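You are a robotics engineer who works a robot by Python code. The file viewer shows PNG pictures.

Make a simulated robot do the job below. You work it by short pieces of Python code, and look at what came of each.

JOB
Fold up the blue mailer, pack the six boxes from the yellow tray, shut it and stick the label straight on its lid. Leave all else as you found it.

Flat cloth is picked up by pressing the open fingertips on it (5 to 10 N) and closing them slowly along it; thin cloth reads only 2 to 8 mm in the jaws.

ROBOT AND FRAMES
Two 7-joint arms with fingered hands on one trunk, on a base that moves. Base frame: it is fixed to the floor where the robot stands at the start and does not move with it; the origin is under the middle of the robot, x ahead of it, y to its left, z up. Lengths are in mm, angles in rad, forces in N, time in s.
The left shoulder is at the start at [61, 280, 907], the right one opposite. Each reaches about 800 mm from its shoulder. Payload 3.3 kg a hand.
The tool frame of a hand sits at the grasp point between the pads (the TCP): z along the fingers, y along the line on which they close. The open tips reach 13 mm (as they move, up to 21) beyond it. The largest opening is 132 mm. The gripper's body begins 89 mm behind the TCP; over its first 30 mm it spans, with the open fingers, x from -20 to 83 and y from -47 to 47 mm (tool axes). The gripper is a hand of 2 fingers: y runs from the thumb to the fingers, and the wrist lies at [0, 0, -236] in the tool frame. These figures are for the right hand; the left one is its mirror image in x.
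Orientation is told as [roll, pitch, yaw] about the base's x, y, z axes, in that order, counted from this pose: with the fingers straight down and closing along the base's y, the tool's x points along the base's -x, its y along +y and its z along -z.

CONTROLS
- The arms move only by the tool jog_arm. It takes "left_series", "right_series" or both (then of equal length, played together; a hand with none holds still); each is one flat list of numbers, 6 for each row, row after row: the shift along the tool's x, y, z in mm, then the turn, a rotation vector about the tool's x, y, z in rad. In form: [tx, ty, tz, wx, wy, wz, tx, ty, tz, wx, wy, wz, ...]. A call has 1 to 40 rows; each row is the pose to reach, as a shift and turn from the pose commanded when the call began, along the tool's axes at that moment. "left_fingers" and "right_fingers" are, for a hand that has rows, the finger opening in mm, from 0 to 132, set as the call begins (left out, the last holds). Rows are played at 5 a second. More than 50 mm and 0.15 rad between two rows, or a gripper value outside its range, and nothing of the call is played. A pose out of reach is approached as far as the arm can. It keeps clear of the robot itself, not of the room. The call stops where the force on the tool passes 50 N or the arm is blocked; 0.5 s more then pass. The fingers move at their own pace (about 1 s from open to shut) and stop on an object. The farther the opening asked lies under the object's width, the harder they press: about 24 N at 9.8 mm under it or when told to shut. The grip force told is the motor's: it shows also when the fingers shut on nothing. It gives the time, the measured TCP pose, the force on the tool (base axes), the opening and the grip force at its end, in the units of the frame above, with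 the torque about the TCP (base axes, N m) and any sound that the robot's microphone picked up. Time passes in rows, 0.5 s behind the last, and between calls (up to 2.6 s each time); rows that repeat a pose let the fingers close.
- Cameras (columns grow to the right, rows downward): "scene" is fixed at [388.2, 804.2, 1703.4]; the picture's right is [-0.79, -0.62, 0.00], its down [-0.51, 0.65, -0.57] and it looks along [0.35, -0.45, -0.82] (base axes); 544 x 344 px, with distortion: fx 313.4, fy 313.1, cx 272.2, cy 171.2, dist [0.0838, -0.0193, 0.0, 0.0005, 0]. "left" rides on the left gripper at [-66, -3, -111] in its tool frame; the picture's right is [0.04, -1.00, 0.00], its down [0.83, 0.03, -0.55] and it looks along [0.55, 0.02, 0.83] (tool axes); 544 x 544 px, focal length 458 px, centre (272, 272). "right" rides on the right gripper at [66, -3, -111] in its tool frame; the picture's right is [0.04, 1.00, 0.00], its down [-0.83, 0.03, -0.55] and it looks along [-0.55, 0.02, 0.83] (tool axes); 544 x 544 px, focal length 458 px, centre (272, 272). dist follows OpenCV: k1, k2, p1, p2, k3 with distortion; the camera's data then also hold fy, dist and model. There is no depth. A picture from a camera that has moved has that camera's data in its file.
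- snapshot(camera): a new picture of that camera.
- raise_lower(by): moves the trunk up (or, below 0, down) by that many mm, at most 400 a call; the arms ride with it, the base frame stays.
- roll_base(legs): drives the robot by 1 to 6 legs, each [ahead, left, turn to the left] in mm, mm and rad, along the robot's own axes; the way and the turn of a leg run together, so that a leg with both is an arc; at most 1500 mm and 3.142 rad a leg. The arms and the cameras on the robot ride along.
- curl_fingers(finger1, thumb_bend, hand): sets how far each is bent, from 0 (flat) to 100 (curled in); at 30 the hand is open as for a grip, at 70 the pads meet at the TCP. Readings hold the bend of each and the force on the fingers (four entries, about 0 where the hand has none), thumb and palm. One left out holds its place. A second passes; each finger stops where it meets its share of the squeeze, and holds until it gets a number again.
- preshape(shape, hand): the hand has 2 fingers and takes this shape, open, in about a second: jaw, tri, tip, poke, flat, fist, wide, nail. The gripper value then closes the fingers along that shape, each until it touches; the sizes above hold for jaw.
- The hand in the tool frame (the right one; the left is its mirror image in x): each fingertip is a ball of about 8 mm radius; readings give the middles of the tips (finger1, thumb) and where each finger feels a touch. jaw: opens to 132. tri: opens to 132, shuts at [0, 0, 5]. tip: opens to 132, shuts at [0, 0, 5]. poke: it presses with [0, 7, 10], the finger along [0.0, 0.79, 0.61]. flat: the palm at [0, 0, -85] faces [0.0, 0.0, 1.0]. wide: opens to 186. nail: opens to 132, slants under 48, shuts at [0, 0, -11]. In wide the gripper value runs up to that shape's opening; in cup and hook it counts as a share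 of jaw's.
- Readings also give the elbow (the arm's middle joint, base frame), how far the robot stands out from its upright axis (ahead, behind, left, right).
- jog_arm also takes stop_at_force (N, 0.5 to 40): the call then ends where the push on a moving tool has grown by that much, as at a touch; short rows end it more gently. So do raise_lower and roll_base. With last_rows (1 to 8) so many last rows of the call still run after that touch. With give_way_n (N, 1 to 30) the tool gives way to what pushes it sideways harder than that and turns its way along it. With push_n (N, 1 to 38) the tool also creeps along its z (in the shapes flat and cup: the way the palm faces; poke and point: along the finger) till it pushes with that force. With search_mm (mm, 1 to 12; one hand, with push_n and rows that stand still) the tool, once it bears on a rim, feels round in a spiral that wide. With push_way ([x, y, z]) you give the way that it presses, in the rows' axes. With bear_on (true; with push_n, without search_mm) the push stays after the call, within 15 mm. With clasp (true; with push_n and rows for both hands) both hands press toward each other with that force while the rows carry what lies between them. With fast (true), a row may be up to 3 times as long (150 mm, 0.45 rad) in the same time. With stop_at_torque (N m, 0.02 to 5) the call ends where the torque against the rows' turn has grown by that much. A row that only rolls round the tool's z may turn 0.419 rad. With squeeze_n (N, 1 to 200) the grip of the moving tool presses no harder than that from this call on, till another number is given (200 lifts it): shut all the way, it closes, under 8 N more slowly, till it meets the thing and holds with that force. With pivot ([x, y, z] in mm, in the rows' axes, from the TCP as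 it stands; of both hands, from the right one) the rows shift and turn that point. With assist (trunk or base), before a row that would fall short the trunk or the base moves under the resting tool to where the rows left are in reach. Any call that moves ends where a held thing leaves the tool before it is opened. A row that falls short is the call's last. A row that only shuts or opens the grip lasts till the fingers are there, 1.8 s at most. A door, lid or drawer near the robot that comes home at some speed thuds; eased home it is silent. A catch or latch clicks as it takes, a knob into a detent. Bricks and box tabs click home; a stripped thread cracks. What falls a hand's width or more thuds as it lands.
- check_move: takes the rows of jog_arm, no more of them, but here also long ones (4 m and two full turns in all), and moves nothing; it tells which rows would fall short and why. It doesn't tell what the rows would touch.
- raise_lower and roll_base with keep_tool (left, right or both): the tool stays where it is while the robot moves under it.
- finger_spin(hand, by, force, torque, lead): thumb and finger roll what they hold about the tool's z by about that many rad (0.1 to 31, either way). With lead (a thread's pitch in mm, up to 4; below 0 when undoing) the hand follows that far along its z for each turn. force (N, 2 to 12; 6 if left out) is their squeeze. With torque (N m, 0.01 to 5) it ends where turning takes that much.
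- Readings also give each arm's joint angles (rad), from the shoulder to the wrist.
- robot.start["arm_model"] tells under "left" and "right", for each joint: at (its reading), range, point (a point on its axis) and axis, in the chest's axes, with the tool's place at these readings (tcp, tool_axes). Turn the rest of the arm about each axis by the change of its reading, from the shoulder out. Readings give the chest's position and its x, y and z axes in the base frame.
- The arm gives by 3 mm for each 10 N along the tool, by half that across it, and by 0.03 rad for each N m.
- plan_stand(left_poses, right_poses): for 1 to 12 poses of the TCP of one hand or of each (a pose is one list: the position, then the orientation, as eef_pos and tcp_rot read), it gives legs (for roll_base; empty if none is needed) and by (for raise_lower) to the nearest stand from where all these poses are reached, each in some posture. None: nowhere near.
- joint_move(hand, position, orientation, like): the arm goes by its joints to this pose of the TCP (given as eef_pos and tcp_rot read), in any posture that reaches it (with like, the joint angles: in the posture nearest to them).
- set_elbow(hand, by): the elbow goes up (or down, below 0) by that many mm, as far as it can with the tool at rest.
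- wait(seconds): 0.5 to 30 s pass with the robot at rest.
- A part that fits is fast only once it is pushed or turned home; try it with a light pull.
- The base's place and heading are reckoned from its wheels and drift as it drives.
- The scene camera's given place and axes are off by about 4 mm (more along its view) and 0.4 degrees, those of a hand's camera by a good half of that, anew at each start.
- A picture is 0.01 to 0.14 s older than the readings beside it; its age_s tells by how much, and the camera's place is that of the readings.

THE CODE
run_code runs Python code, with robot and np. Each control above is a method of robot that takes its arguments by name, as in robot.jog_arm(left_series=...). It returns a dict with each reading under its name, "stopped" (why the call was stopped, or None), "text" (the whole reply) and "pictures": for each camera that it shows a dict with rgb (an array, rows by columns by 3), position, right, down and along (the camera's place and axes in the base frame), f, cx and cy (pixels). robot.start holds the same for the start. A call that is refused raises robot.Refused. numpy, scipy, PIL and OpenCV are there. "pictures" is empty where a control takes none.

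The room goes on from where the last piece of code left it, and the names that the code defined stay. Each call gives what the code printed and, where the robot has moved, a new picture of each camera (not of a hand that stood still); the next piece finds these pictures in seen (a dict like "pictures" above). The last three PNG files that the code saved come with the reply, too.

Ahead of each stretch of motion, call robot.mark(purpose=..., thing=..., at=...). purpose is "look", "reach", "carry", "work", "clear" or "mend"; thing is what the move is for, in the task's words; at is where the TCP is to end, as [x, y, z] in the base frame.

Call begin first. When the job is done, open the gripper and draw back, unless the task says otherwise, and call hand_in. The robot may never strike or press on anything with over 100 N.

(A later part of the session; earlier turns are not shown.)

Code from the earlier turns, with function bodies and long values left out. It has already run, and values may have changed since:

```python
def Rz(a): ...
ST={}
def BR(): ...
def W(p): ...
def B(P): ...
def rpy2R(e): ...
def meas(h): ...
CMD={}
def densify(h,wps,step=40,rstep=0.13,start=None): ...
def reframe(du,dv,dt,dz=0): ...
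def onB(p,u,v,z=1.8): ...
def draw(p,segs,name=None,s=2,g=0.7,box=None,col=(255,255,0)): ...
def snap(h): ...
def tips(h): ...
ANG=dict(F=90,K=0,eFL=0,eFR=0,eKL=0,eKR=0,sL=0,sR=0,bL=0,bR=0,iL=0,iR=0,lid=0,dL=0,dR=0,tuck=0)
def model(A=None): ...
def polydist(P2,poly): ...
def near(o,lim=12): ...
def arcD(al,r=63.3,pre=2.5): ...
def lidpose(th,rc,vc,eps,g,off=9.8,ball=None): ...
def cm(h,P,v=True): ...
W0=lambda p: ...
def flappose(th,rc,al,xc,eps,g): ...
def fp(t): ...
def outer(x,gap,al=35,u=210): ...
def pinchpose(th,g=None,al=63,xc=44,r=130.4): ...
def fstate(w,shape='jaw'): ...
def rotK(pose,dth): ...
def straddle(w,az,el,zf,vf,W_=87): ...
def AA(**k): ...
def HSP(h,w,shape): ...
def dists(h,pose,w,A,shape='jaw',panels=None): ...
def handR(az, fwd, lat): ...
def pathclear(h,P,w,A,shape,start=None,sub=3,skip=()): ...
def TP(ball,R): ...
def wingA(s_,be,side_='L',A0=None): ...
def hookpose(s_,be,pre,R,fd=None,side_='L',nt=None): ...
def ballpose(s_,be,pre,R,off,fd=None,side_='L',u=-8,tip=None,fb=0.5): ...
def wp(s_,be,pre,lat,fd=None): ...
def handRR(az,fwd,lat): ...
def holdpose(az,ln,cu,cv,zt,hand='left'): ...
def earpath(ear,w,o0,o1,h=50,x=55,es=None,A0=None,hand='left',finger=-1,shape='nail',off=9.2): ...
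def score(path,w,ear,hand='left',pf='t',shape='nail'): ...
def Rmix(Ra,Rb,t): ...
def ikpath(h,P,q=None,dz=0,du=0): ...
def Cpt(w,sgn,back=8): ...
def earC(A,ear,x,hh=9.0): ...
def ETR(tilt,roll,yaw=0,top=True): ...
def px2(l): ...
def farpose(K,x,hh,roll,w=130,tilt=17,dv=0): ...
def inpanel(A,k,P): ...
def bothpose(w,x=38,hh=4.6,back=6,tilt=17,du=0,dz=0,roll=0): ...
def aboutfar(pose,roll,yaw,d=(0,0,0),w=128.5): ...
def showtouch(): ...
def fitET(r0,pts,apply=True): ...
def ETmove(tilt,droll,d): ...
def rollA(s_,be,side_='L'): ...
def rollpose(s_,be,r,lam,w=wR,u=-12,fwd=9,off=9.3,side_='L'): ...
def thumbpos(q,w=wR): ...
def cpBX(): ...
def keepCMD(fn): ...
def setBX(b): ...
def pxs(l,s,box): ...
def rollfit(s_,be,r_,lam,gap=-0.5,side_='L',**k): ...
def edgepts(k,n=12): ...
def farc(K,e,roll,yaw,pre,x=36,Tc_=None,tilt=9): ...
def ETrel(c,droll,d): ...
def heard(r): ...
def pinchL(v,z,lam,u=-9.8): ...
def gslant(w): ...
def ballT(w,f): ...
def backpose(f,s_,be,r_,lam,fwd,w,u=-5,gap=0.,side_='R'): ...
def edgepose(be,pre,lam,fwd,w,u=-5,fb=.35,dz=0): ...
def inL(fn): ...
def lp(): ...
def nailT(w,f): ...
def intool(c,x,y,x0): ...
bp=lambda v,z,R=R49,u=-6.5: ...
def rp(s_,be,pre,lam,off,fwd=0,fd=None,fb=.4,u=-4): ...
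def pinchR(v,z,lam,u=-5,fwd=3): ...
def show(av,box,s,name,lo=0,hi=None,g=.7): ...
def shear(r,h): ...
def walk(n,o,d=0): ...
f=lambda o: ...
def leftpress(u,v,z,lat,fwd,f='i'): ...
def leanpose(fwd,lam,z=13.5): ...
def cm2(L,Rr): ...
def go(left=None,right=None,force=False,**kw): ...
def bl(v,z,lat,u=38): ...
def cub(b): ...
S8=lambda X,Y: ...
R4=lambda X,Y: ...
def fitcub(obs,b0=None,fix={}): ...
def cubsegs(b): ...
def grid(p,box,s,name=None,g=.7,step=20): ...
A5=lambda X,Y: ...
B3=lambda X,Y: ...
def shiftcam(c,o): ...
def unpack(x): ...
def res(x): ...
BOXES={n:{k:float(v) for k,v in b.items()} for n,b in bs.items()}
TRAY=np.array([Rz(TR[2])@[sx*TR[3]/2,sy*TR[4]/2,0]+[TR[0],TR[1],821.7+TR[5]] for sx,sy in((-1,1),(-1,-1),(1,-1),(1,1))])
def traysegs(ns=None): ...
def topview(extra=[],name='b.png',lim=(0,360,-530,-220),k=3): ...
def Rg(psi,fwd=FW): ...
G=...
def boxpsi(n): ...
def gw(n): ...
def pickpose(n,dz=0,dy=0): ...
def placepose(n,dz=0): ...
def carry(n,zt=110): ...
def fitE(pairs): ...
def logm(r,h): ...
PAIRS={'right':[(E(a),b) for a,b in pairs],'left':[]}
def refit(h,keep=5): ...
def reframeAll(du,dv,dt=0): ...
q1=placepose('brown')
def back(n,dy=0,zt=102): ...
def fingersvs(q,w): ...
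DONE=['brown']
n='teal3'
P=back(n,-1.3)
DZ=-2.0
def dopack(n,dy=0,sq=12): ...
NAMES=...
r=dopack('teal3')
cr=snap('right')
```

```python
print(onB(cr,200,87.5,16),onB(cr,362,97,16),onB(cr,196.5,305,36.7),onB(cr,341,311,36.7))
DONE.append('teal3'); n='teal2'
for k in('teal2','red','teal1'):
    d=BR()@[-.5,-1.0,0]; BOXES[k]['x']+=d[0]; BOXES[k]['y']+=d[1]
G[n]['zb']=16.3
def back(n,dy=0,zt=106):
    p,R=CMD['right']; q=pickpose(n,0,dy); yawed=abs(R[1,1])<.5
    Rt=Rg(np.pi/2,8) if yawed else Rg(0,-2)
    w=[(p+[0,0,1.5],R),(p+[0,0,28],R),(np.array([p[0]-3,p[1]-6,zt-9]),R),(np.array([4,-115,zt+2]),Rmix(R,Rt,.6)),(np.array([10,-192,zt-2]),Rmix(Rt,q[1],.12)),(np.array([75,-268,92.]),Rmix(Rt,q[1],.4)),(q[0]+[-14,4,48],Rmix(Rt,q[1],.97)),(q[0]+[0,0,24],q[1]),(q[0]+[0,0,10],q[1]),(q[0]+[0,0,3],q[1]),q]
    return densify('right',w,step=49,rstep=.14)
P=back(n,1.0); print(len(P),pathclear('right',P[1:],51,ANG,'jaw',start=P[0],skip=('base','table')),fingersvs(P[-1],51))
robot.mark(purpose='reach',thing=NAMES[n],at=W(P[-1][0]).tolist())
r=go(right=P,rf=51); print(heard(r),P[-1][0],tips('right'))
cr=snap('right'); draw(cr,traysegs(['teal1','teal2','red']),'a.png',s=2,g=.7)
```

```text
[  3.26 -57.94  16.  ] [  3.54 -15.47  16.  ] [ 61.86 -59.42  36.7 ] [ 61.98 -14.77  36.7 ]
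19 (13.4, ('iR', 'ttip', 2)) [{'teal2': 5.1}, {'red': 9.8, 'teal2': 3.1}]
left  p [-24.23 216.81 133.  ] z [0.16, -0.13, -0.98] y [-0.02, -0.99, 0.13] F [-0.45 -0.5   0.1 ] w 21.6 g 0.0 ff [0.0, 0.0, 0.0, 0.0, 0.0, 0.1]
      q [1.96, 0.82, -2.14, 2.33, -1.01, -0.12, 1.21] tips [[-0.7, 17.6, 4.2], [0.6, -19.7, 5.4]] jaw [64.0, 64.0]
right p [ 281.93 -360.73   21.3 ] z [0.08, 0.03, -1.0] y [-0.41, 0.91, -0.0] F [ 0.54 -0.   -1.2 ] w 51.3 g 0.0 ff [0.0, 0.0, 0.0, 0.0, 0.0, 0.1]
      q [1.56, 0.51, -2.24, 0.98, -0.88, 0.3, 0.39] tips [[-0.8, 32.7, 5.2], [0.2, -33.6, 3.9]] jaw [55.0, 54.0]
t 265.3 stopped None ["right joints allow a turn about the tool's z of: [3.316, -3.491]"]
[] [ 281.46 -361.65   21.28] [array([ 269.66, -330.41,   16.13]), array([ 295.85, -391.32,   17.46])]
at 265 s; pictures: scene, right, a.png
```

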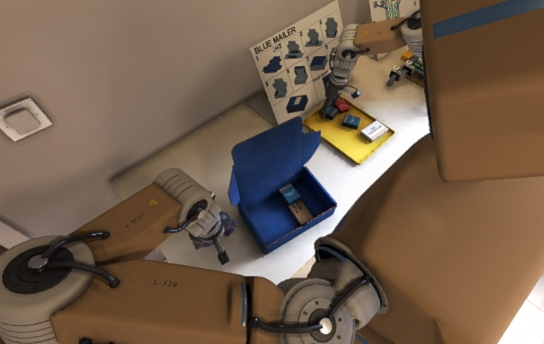

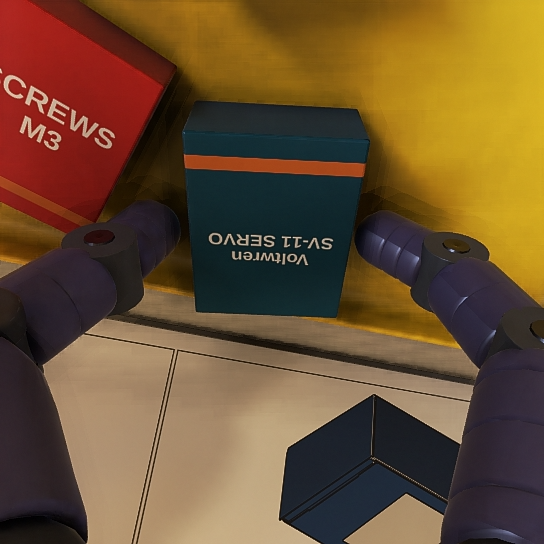

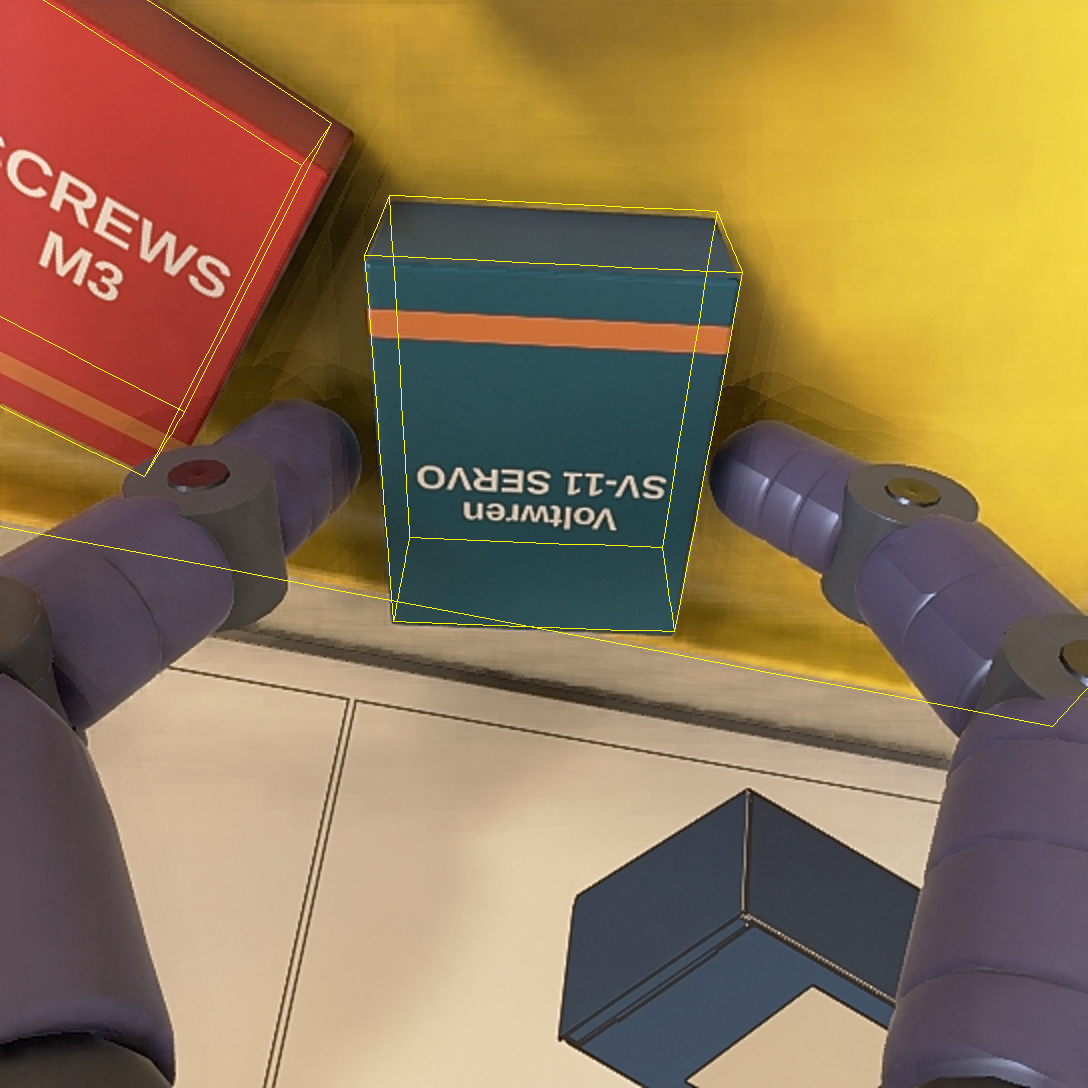

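```python
for k,dd in(('red',[1.0,2.3,0]),('teal1',[.5,1.2,0])):
    d=BR()@dd; BOXES[k]['x']+=d[0]; BOXES[k]['y']+=d[1]
DZ=-.4; G['teal2']['place']=(-29,-38,16.9,0)
r=dopack('teal2')
cr=snap('right'); draw(cr,model(),'a.png',s=1,g=.6)
```

```text
17 [-26.44 -38.    34.98]
left  p [-24.35 217.94 134.4 ] z [0.16, -0.13, -0.98] y [-0.02, -0.99, 0.13] F [-0.58 -0.44  0.7 ] w 21.6 g 0.0 ff [0.0, 0.0, 0.0, 0.0, 0.0, 0.0]
      q [1.95, 0.82, -2.14, 2.33, -1.01, -0.13, 1.21] tips [[-0.7, 17.6, 4.2], [0.6, -19.7, 5.4]] jaw [64.0, 64.0]
right p [-26.95 -36.62  36.5 ] z [0.09, -0.0, -1.0] y [0.0, 1.0, -0.0] F [-0.02 -0.76  3.8 ] w 39.1 g 11.7 ff [10.8, 0.1, 0.0, 0.0, 11.4, 0.1]
      q [1.5, -0.3, -1.96, 1.65, -1.25, -0.18, 2.15] tips [[-0.3, 27.2, 4.8], [0.3, -28.3, 4.4]] jaw [59.0, 58.0]
t 270.3 stopped None ['right_touch: [[-0.3, 21.4, 4.7], [0.4, -22.1, 3.9]]', "right joints allow a turn about the tool's z of: [0.873, -0.175]"]
[]
at 270 s; pictures: scene, right, a.png
```

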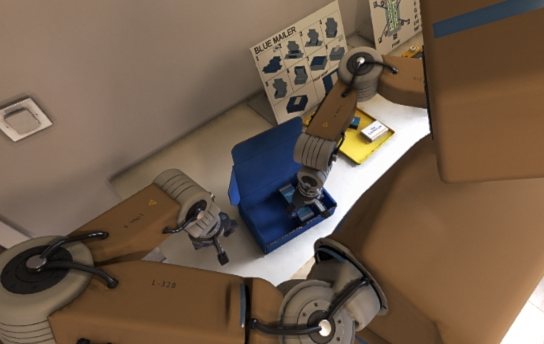

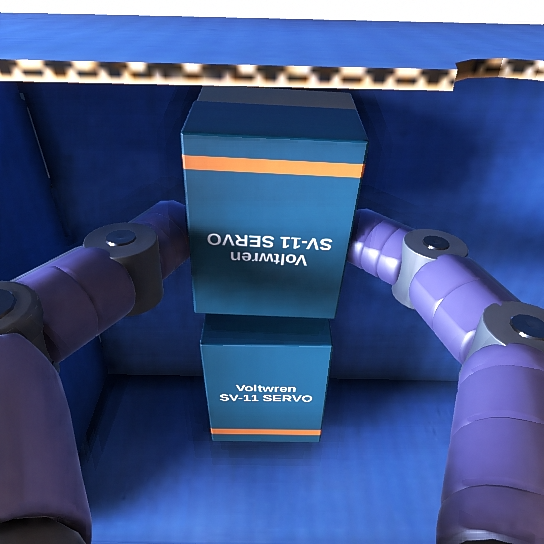

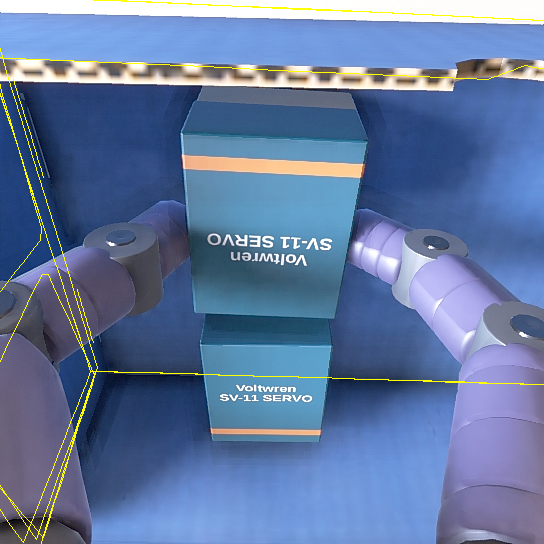

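```python
DONE.append('teal2'); n='white'
p,R=CMD['right']; q=pickpose(n,0,0); Rt=Rg(0,0)
w=[(p+[0,0,1.5],R),(p+[0,0,30],R),(np.array([p[0]+4,p[1]-4,102]),R),(np.array([-2,-115,110]),Rmix(Rt,q[1],.14)),(np.array([12,-195,106]),Rmix(Rt,q[1],.3)),(np.array([62,-320,92.]),Rmix(Rt,q[1],.62)),(q[0]+[-8,18,48],Rmix(Rt,q[1],.94)),(q[0]+[0,0,24],q[1]),(q[0]+[0,0,10],q[1]),(q[0]+[0,0,3],q[1]),q]
P=densify('right',w,step=49,rstep=.148); print(len(P),pathclear('right',P[1:],64,ANG,'jaw',start=P[0],skip=('base','table')),fingersvs(P[-1],64),ikpath('right',P)[:2])
robot.mark(purpose='reach',thing=NAMES[n],at=W(P[-1][0]).tolist())
r=go(right=P,rf=64); print(heard(r),P[-1][0],tips('right'))
cr=snap('right'); draw(cr,traysegs(['teal1','white','red']),'a.png',s=2,g=.7)
```

```text
19 (12.6, ('iR', 'tmid', 0)) [{'white': 5.3, 'rim': np.float64(5.6)}, {'white': 5.3}] (0.12, 0.0)
left  p [-24.03 216.02 134.9 ] z [0.16, -0.13, -0.98] y [-0.02, -0.99, 0.13] F [ 0.3   0.87 -0.7 ] w 21.6 g 0.1 ff [0.1, 0.1, 0.0, 0.1, 0.1, 0.0]
      q [1.94, 0.82, -2.15, 2.32, -1.0, -0.13, 1.2] tips [[-0.7, 17.6, 4.2], [0.6, -19.7, 5.4]] jaw [64.0, 64.0]
right p [ 119.05 -445.85   20.8 ] z [-0.04, 0.27, -0.96] y [-0.99, -0.13, 0.0] F [-0.03  0.63  0.  ] w 63.9 g 0.0 ff [0.0, 0.0, 0.0, 0.0, 0.0, 0.0]
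      q [1.58, 1.19, -2.19, 1.62, -0.82, 0.22, -1.07] tips [[-0.1, 40.5, 5.4], [0.3, -42.0, 4.4]] jaw [51.0, 50.0]
t 275.0 stopped None ["right joints allow a turn about the tool's z of: [4.189, -1.92]"]
[] [ 118.08 -448.45   19.41] [array([  78.7 , -449.73,   15.67]), array([ 160.54, -439.32,   16.44])]
at 275 s; pictures: scene, right, a.png
```

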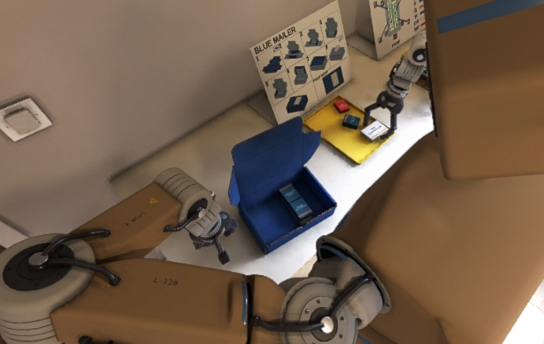

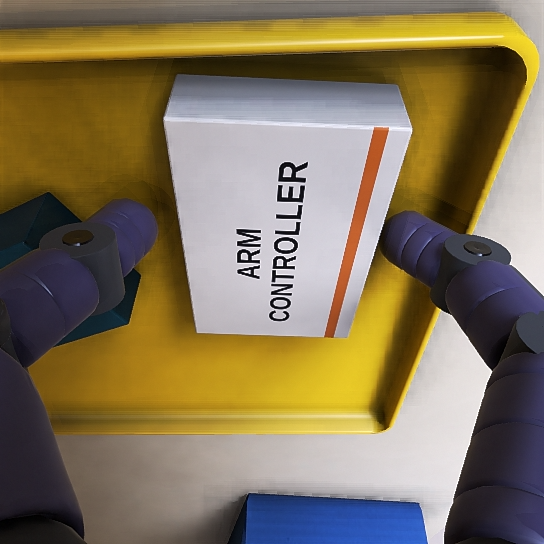

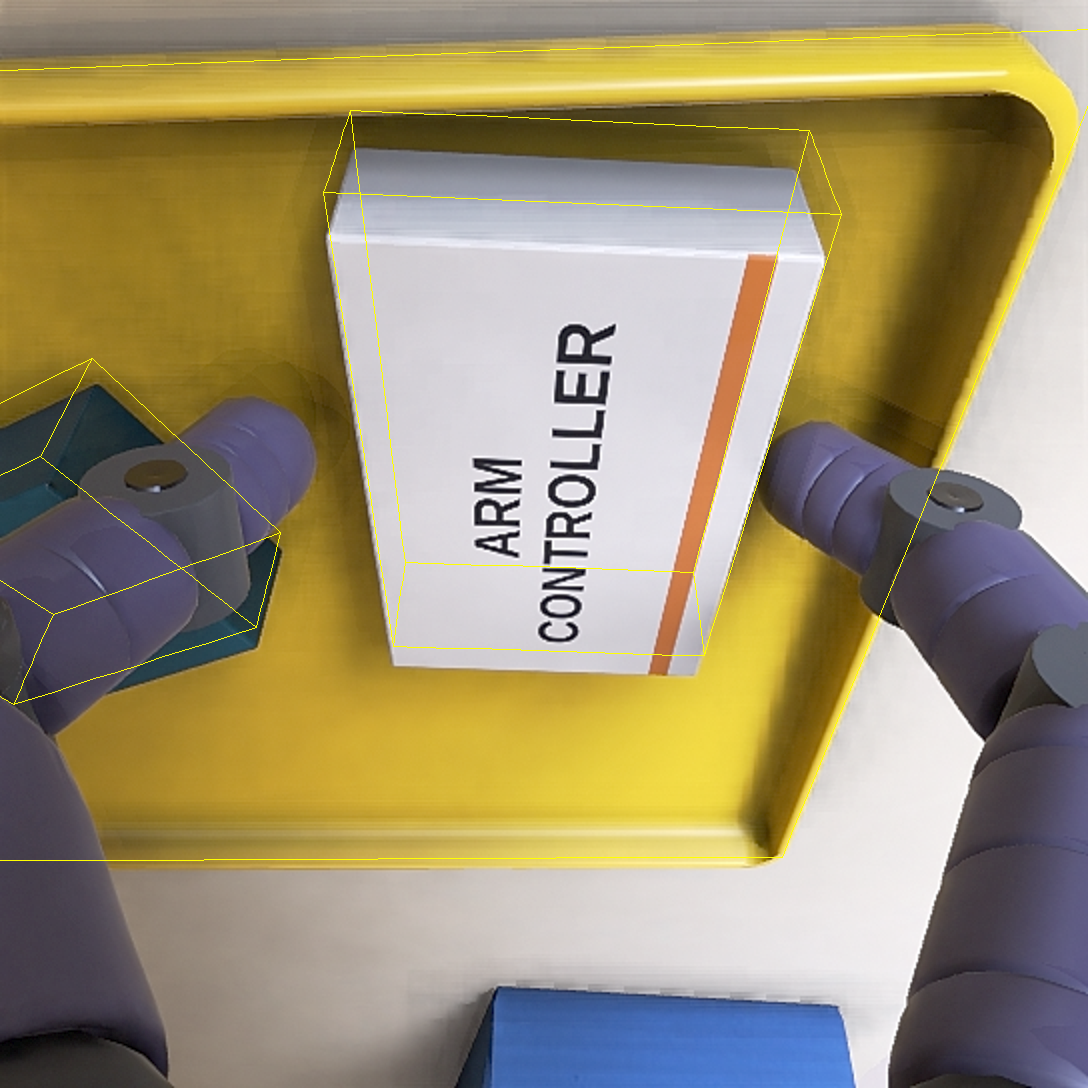

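```python
refit('right')
print(CMD['right'][0],onB(cr,164,118,20.7),onB(cr,412,128,20.7),onB(cr,196.5,332.5,20.7),onB(cr,348,338,20.7))
for k in('white','teal1','red'):
    d=BR()@[0,4.0 if k=='white' else 3.0,0]; BOXES[k]['x']+=d[0]; BOXES[k]['y']+=d[1]
G['white']['place']=(-1,39,1.8,90); DZ=0.6
r=dopack('white')
cr=snap('right'); draw(cr,model(),'a.png',s=2,g=.6)
```

```text
E [ 0.19  0.52  0.28 -0.   -0.    0.  ] res [[0.4, 0.3, -0.4, 0.1, 0.1, -0.3], [1.7, 1.5, 0.7, -0.4, -0.2, 0.2], [-1.4, 0.9, 0.6, 0.6, -0.5, 0.3], [-0.1, -0.6, 0.0, -0.1, 0.2, -0.1], [-0.5, -2.1, -0.9, 0.3, -0.1, 0.2]]
[ 118.51 -447.92   19.88] [ 149.85 -479.78   20.7 ] [  96.43 -487.1    20.7 ] [ 138.72 -395.86   20.7 ] [  84.76 -402.6    20.7 ]
17 [-1.   37.62 19.01]
Traceback (most recent call last):
  File "code214", line 6, in <module>
    r=dopack('white')
  File "code210", line 7, in dopack
    r=go(right=[q0]*2+C,rf=0,squeeze_n=sq); print(heard(r)); return r
  File "code189", line 10, in go
    r=_go(left=left,right=right,**kw)
  File "code17", line 34, in go
    r=robot.jog_arm(**a,**kw); upd(r,False); LOG.append(r)
Refused: row 5 steps farther than a row can; nothing moved
at 275 s; pictures: scene
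```

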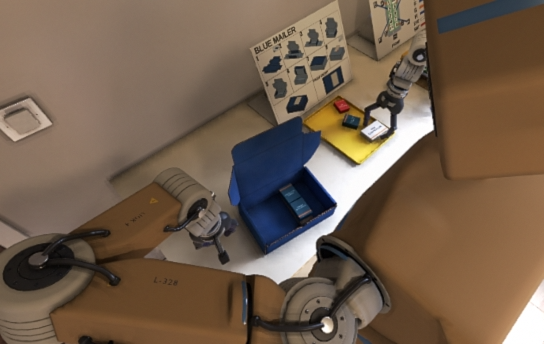

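```python
def dopack(n,sq=12,zt=110):
    q0=CMD['right']; pm=meas('right')[0]; d=Rz(-boxpsi(n))@(pm-pickpose(n)[0]); a=np.radians(G[n]['place'][3])
    q1=placepose(n); q1=(q1[0]+Rz(a)@[d[0],0,0]+[0,0,d[2]+DZ],q1[1]); Rt=Rg(a,-2) if a==0 else Rg(a,8)
    w=[(q0[0]+[0,0,10],q0[1],12),(q0[0]+[0,0,42],q0[1]),(np.array([62,-266,95.]),Rmix(q0[1],Rt,.8)),(np.array([6,-190,zt]),Rt),(np.array([0,-100,zt+1]),Rmix(Rt,q1[1],.6)),(np.array([q1[0][0],q1[0][1]-14,zt-14]),q1[1]),(q1[0]+[0,0,max(25,min(40,75-q1[0][2]))],q1[1]),(q1[0]+[0,0,12],q1[1]),(q1[0]+[0,0,3],q1[1]),(q1[0]+[0,0,-.8],q1[1])]
    C=densify('right',w,step=49,rstep=.145,start=q0)
    robot.mark(purpose='carry',thing=NAMES[n],at=W(C[-1][0]).tolist())
    print(len(C),d,C[-1][0],pathclear('right',C,gw(n),ANG,'jaw',start=q0,skip=('base','table')))
    r=go(right=[q0]*2+C,rf=0,squeeze_n=sq); print(heard(r)); return r
DZ=-0.6
r=dopack('white')
cr=snap('right'); draw(cr,model(),'a.png',s=2,g=.6)
```

```text
17 [-1.52 -0.77  1.39] [-1.  36.1 19.2] (15.9, ('F', 'fprox', 16))
left  p [-24.89 218.48 133.  ] z [0.16, -0.13, -0.98] y [-0.02, -0.99, 0.13] F [ 0.03 -0.63 -0.6 ] w 21.6 g 0.1 ff [0.0, 0.0, 0.0, 0.0, 0.1, 0.0]
      q [1.95, 0.82, -2.15, 2.33, -1.0, -0.13, 1.21] tips [[-0.7, 17.6, 4.2], [0.6, -19.7, 5.4]] jaw [64.0, 64.0]
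right p [-2.27 35.32 18.9 ] z [0.0, 0.27, -0.96] y [-1.0, -0.0, -0.0] F [-0.09  1.04  0.7 ] w 47.8 g 12.0 ff [11.5, 0.0, 0.0, 0.0, 11.5, 0.0]
      q [1.43, -0.19, -1.99, 1.49, -0.9, -0.2, 0.27] tips [[-0.1, 31.9, 5.7], [-0.4, -32.5, 5.6]] jaw [55.0, 56.0]
t 280.8 stopped None ['right_touch: [[0.5, 27.3, 4.9], [0.7, -25.7, 4.8]]', "right joints allow a turn about the tool's z of: [3.142, -1.222]"]
[]
at 281 s; pictures: scene, right, a.png
```

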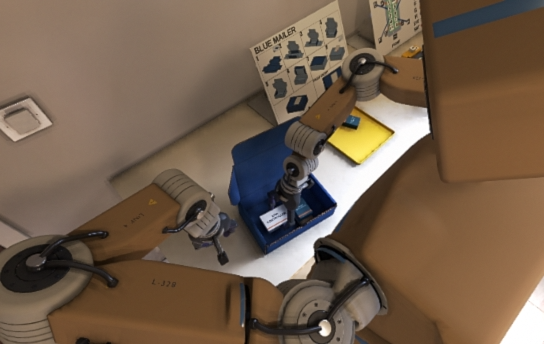

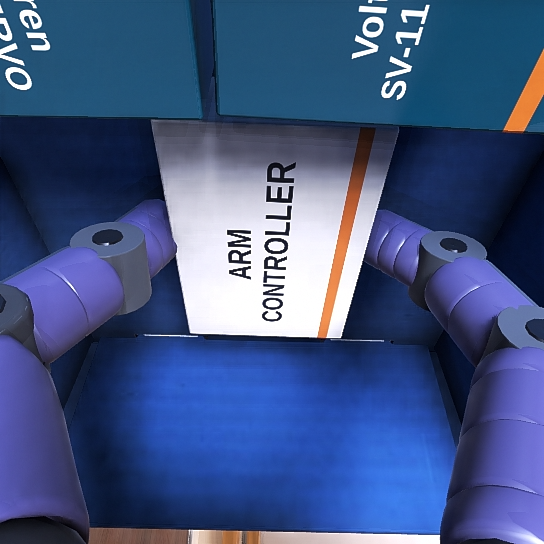

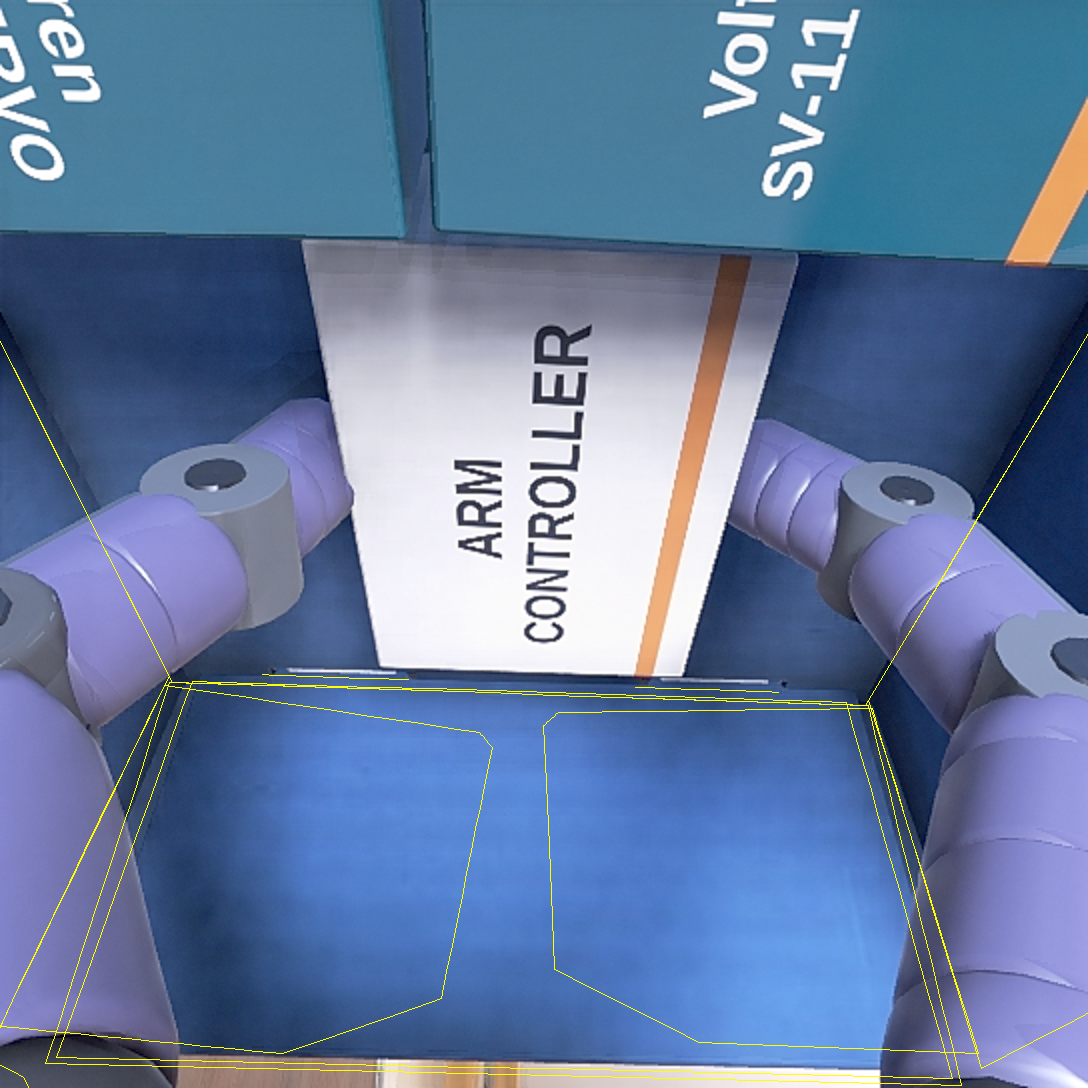

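```python
wc=np.array([onB(cr,*p,20.5) for p in((151.5,120),(398,127.5),(190,333),(342,338))]); print(wc,wc.mean(0))
DONE.append('white'); n='teal1'
def backY(n,dy=0):
    p,R=CMD['right']; q=pickpose(n,0,dy); Rt=Rg(np.pi/2,8)
    w=[(p+[0,0,1.5],R),(p+[0,0,26],R),(np.array([p[0],p[1]-14,92]),R),(np.array([0,-100,108]),Rmix(R,Rt,.6)),(np.array([8,-195,106]),Rt),(np.array([75,-272,92.]),Rmix(Rt,q[1],.4)),(q[0]+[-14,12,48],Rmix(Rt,q[1],.96)),(q[0]+[0,0,24],q[1]),(q[0]+[0,0,10],q[1]),(q[0]+[0,0,3],q[1]),q]
    return densify('right',w,step=49,rstep=.148)
P=backY(n); print(len(P),pathclear('right',P[1:],68,ANG,'jaw',start=P[0],skip=('base','table')),fingersvs(P[-1],68),ikpath('right',P)[:2])
robot.mark(purpose='reach',thing=NAMES[n],at=W(P[-1][0]).tolist())
r=go(right=P,rf=68); print(heard(r),P[-1][0],tips('right'))
cr=snap('right'); draw(cr,traysegs(['teal1','red']),'a.png',s=2,g=.7)
```

```text
[[ 25.07  -2.53  20.5 ]
 [-26.93  -3.31  20.5 ]
 [ 24.82  79.52  20.5 ]
 [-28.1   79.46  20.5 ]] [-1.28 38.28 20.5 ]
19 (14.1, ('F', 'fprox', 0)) [{'teal1': 5.5}, {'teal1': 5.5}] (0.2, 0.0)
left  p [-23.4  216.06 133.8 ] z [0.16, -0.13, -0.98] y [-0.02, -0.99, 0.13] F [-0.41 -0.59 -0.4 ] w 21.6 g 0.0 ff [0.1, 0.0, 0.1, 0.0, 0.1, 0.0]
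      q [1.96, 0.82, -2.16, 2.33, -0.99, -0.13, 1.2] tips [[-0.7, 17.6, 4.2], [0.6, -19.7, 5.4]] jaw [64.0, 64.0]
right p [ 197.88 -405.55   17.1 ] z [-0.18, 0.25, -0.95] y [-0.8, -0.59, 0.0] F [-0.22  0.56 -0.7 ] w 68.4 g 0.1 ff [0.0, 0.0, 0.0, 0.0, 0.1, 0.0]
      q [1.49, 0.7, -2.18, 0.94, -0.99, 0.63, -1.66] tips [[0.3, 41.9, 5.2], [0.0, -42.9, 5.5]] jaw [49.0, 49.0]
t 285.5 stopped None ["right joints allow a turn about the tool's z of: [5.061, -1.571]"]
[] [ 198.59 -404.9    20.26] [array([ 163.39, -429.38,   12.06]), array([ 231.37, -378.69,   11.87])]
at 286 s; pictures: scene, right, a.png
```

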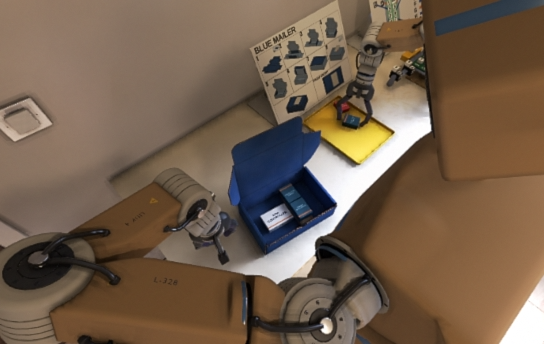

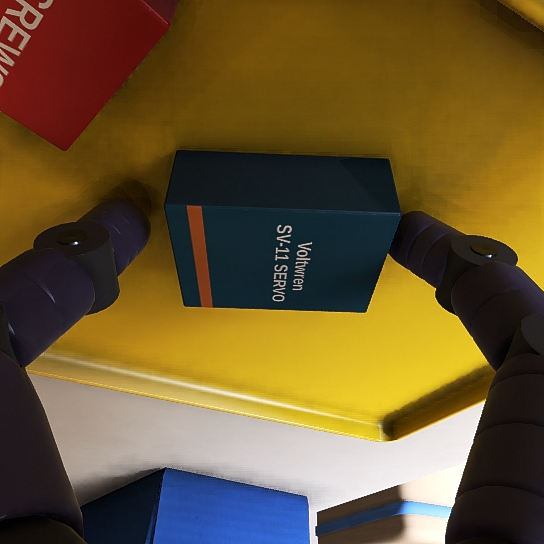

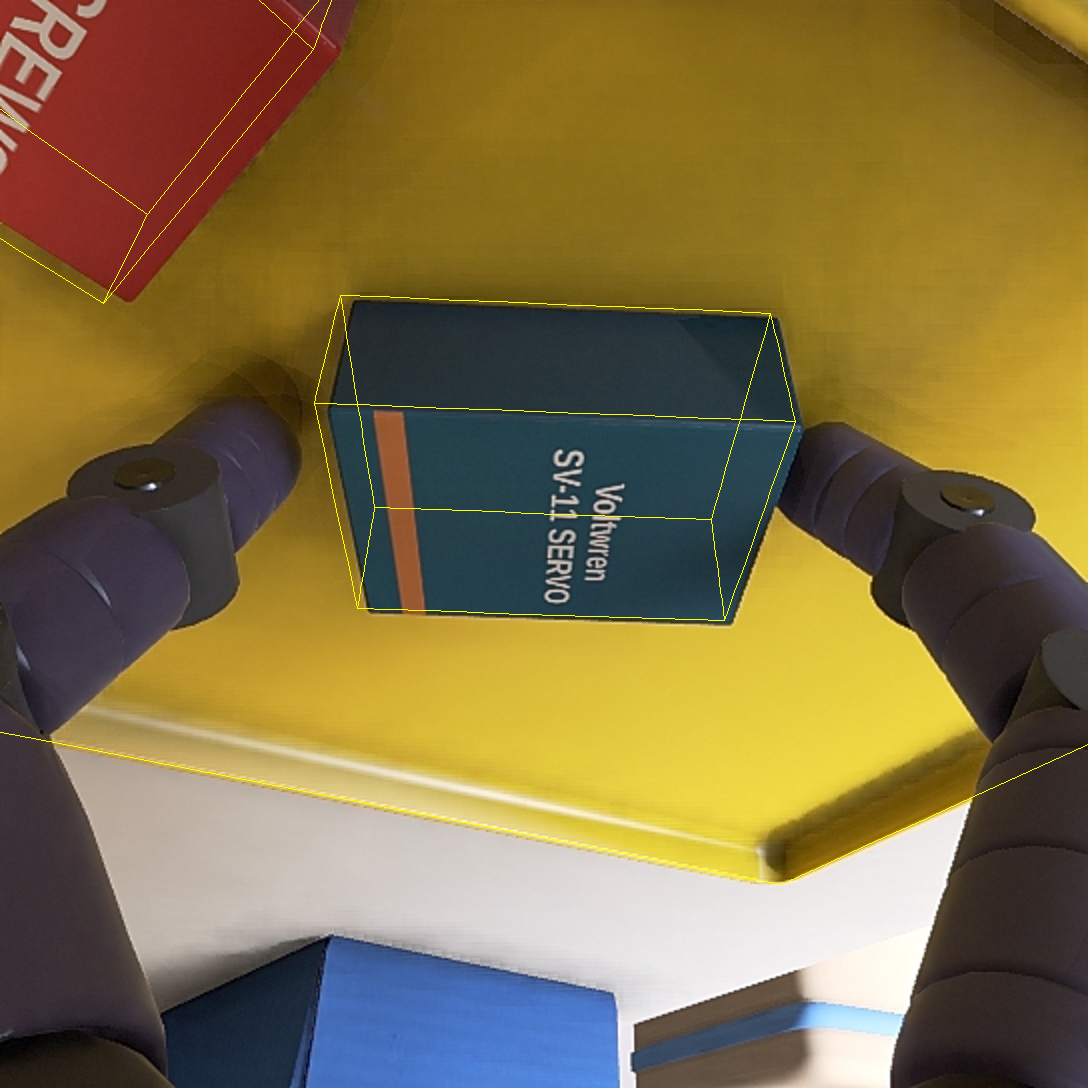

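```python
pw=np.array(ST['right_eef_pos']); Rw=rpy2R(ST['right_tcp_rot']); dcam=np.array(robot.snapshot(camera='right')['pictures']['right']['position'])-(pw+Rw@[66,-3,-111]); print(dcam,ST['chest position'])
d=BR()@[-2.2,0,0]; BOXES['red']['x']+=d[0]; BOXES['red']['y']+=d[1]
G['teal1']['place']=(-0.5,60.5,20.5,90); DZ=-0.3+max(0,dcam[2])
r=dopack('teal1')
cr=snap('right'); draw(cr,model(),'a.png',s=1,g=.6)
```

```text
[ 2.13 -1.88  0.61] [331.3, 444.0, 1269.6]
18 [-0.11  0.95 -3.16] [-0.5  58.85 35.11] (17.1, ('F', 'fprox', 17))
left  p [-24.58 217.96 133.5 ] z [0.16, -0.13, -0.98] y [-0.02, -0.99, 0.13] F [0.58 0.44 0.3 ] w 21.6 g 0.1 ff [0.0, 0.0, 0.1, 0.1, 0.1, 0.0]
      q [1.96, 0.81, -2.16, 2.32, -0.99, -0.13, 1.21] tips [[-0.7, 17.6, 4.2], [0.6, -19.7, 5.4]] jaw [64.0, 64.0]
right p [-2.74 60.38 36.4 ] z [0.0, 0.31, -0.95] y [-1.0, -0.0, -0.0] F [0.28 0.65 4.9 ] w 52.8 g 12.6 ff [11.6, 0.0, 0.0, 0.0, 11.8, 0.1]
      q [1.39, -0.21, -1.87, 1.44, -0.98, -0.23, 0.22] tips [[0.0, 35.9, 4.0], [0.3, -34.1, 4.3]] jaw [54.0, 54.0]
t 290.8 stopped None ['right_touch: [[-0.4, 29.2, 5.0], [0.1, -28.5, 3.9]]', "right joints allow a turn about the tool's z of: [3.142, -1.222]"]
[]
at 291 s; pictures: scene, right, a.png
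```

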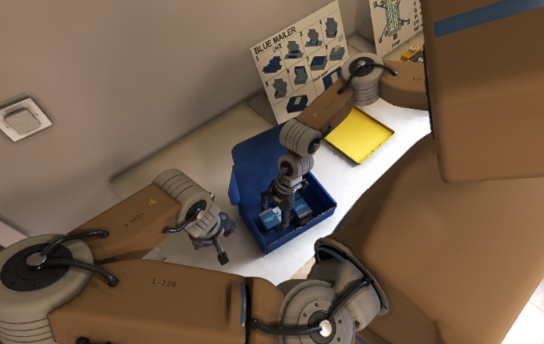

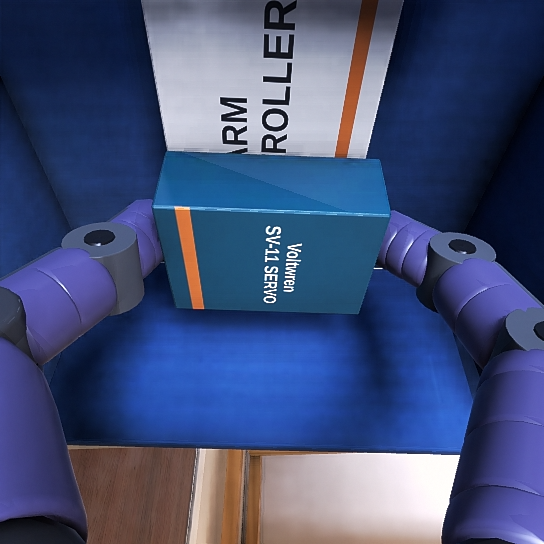

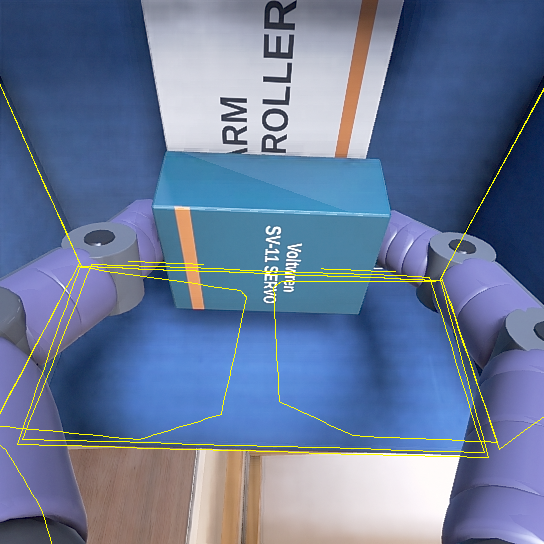

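```python
print(onB(cr,165,152,20.5),onB(cr,380,160,20.5))
DONE.append('teal1'); n='red'; G[n]['zb']=16.2
P=backY(n,1.0); print(len(P),pathclear('right',P[1:],63,ANG,'jaw',start=P[0],skip=('base','table')),fingersvs(P[-1],63),ikpath('right',P)[:2])
robot.mark(purpose='reach',thing=NAMES[n],at=W(P[-1][0]).tolist())
r=go(right=P,rf=63); print(heard(r),P[-1][0],tips('right'))
cr=snap('right'); draw(cr,traysegs(['red']),'a.png',s=2,g=.7)
```

```text
[27.69 43.23 20.5 ] [-30.5   42.68  20.5 ]
20 (18.4, ('F', 'fmid', 0)) [{'red': 7.4}, {'red': 5.4, 'rim': np.float64(5.1)}] (0.2, 0.0)
left  p [-23.75 216.67 134.8 ] z [0.16, -0.13, -0.98] y [-0.02, -0.99, 0.13] F [0.78 0.2  0.5 ] w 21.6 g 0.1 ff [0.1, 0.0, 0.0, 0.0, 0.0, 0.0]
      q [1.97, 0.82, -2.16, 2.33, -1.0, -0.12, 1.21] tips [[-0.7, 17.6, 4.2], [0.6, -19.7, 5.4]] jaw [64.0, 64.0]
right p [ 276.82 -423.41   20.7 ] z [0.02, 0.18, -0.98] y [-0.99, 0.14, 0.0] F [-0.67  0.06 -0.4 ] w 63.2 g 0.0 ff [0.0, 0.0, 0.0, 0.1, 0.0, 0.0]
      q [1.45, 0.62, -2.08, 0.68, -0.99, 0.52, -1.0] tips [[-0.7, 39.9, 4.6], [0.2, -39.9, 4.2]] jaw [51.0, 51.0]
t 295.2 stopped None ["right joints allow a turn about the tool's z of: [4.189, -2.269]"]
[] [ 277.19 -423.42   21.12] [array([ 237.48, -416.49,   16.42]), array([ 316.41, -428.28,   16.41])]
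at 295 s; pictures: scene, right, a.png
```

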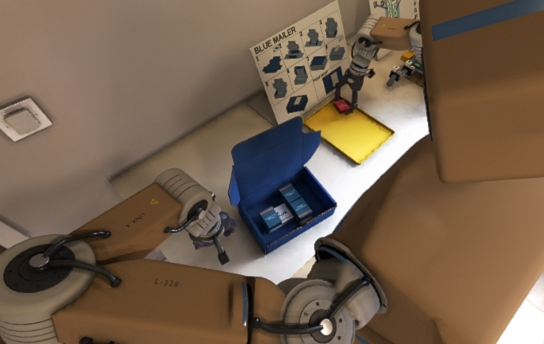

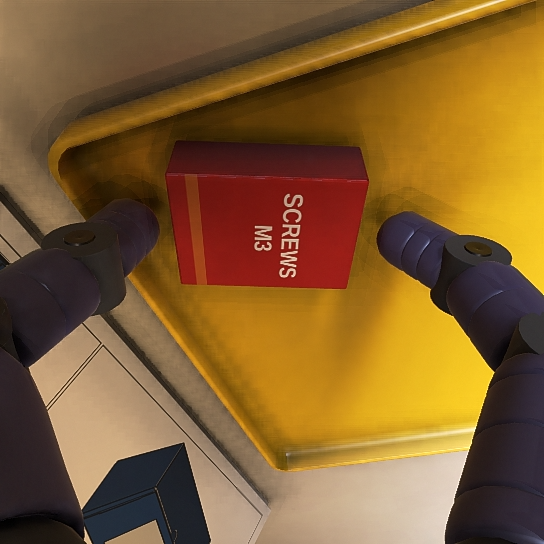

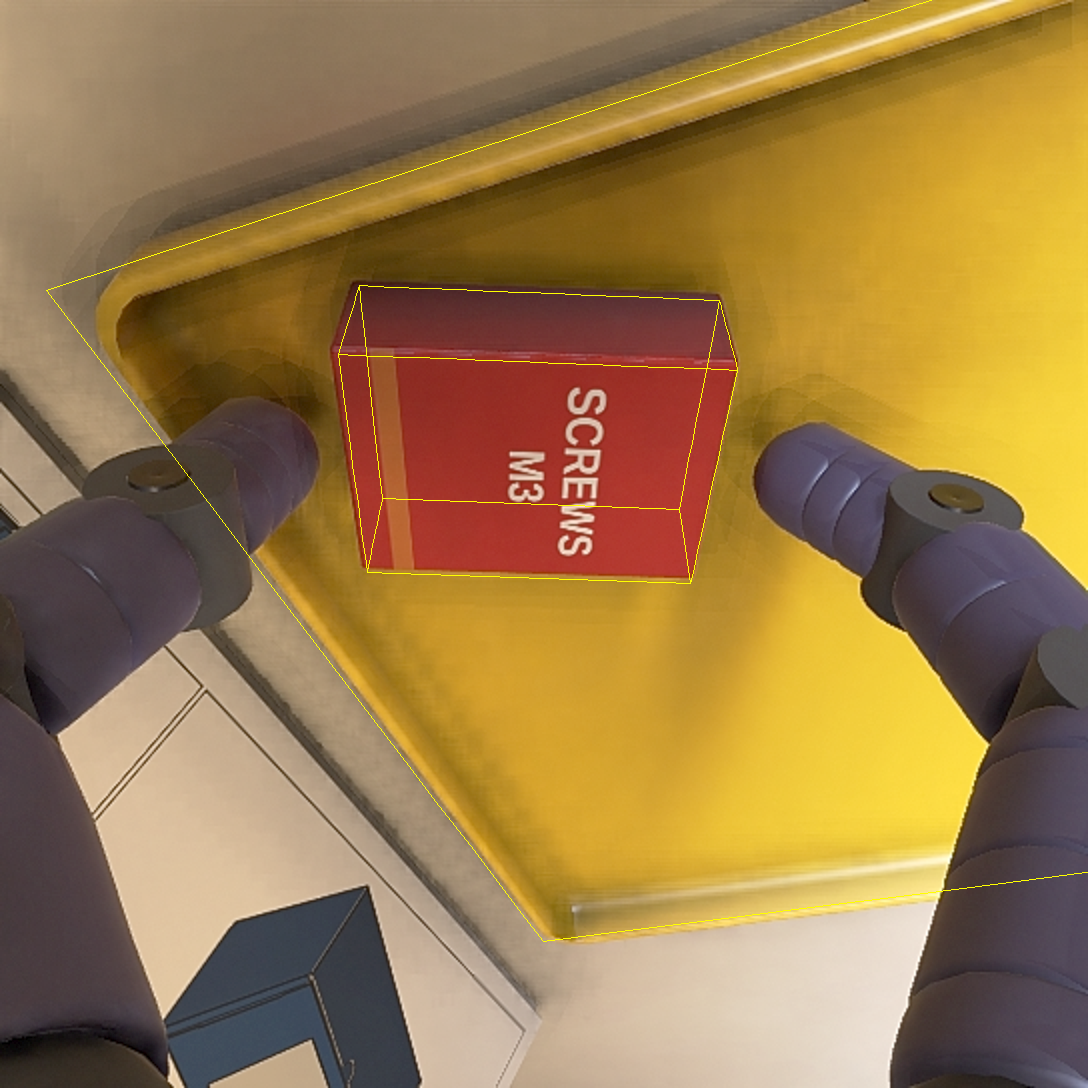

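```python
G['red']['place']=(0,18,20.5,90); DZ=0.2
r=dopack('red')
cr=snap('right'); draw(cr,model(),'a.png',s=1,g=.6)
```

```text
19 [-0.04  1.37 -0.42] [-0.   17.09 38.6 ] (20.2, ('F', 'fprox', 18))
left  p [-23.94 218.53 133.8 ] z [0.16, -0.13, -0.98] y [-0.02, -0.99, 0.13] F [ 0.4  -0.49  0.1 ] w 21.6 g 0.1 ff [0.1, 0.1, 0.0, 0.0, 0.0, 0.0]
      q [2.0, 0.82, -2.15, 2.34, -1.01, -0.1, 1.23] tips [[-0.7, 17.6, 4.2], [0.6, -19.7, 5.4]] jaw [64.0, 64.0]
right p [-2.46 17.42 37.4 ] z [0.0, 0.17, -0.98] y [-1.0, 0.0, -0.0] F [0.69 0.7  0.7 ] w 42.8 g 12.4 ff [10.3, 0.1, 0.0, 0.1, 10.3, 0.0]
      q [1.49, -0.21, -1.9, 1.52, -1.1, -0.14, 0.35] tips [[0.2, 28.1, 4.4], [-0.3, -28.0, 4.1]] jaw [58.0, 57.0]
t 300.3 stopped None ['right_touch: [[0.2, 26.6, 3.7], [-0.2, -26.0, 4.6]]', "right joints allow a turn about the tool's z of: [2.793, -1.571]"]
[]
at 300 s; pictures: scene, right, a.png
```

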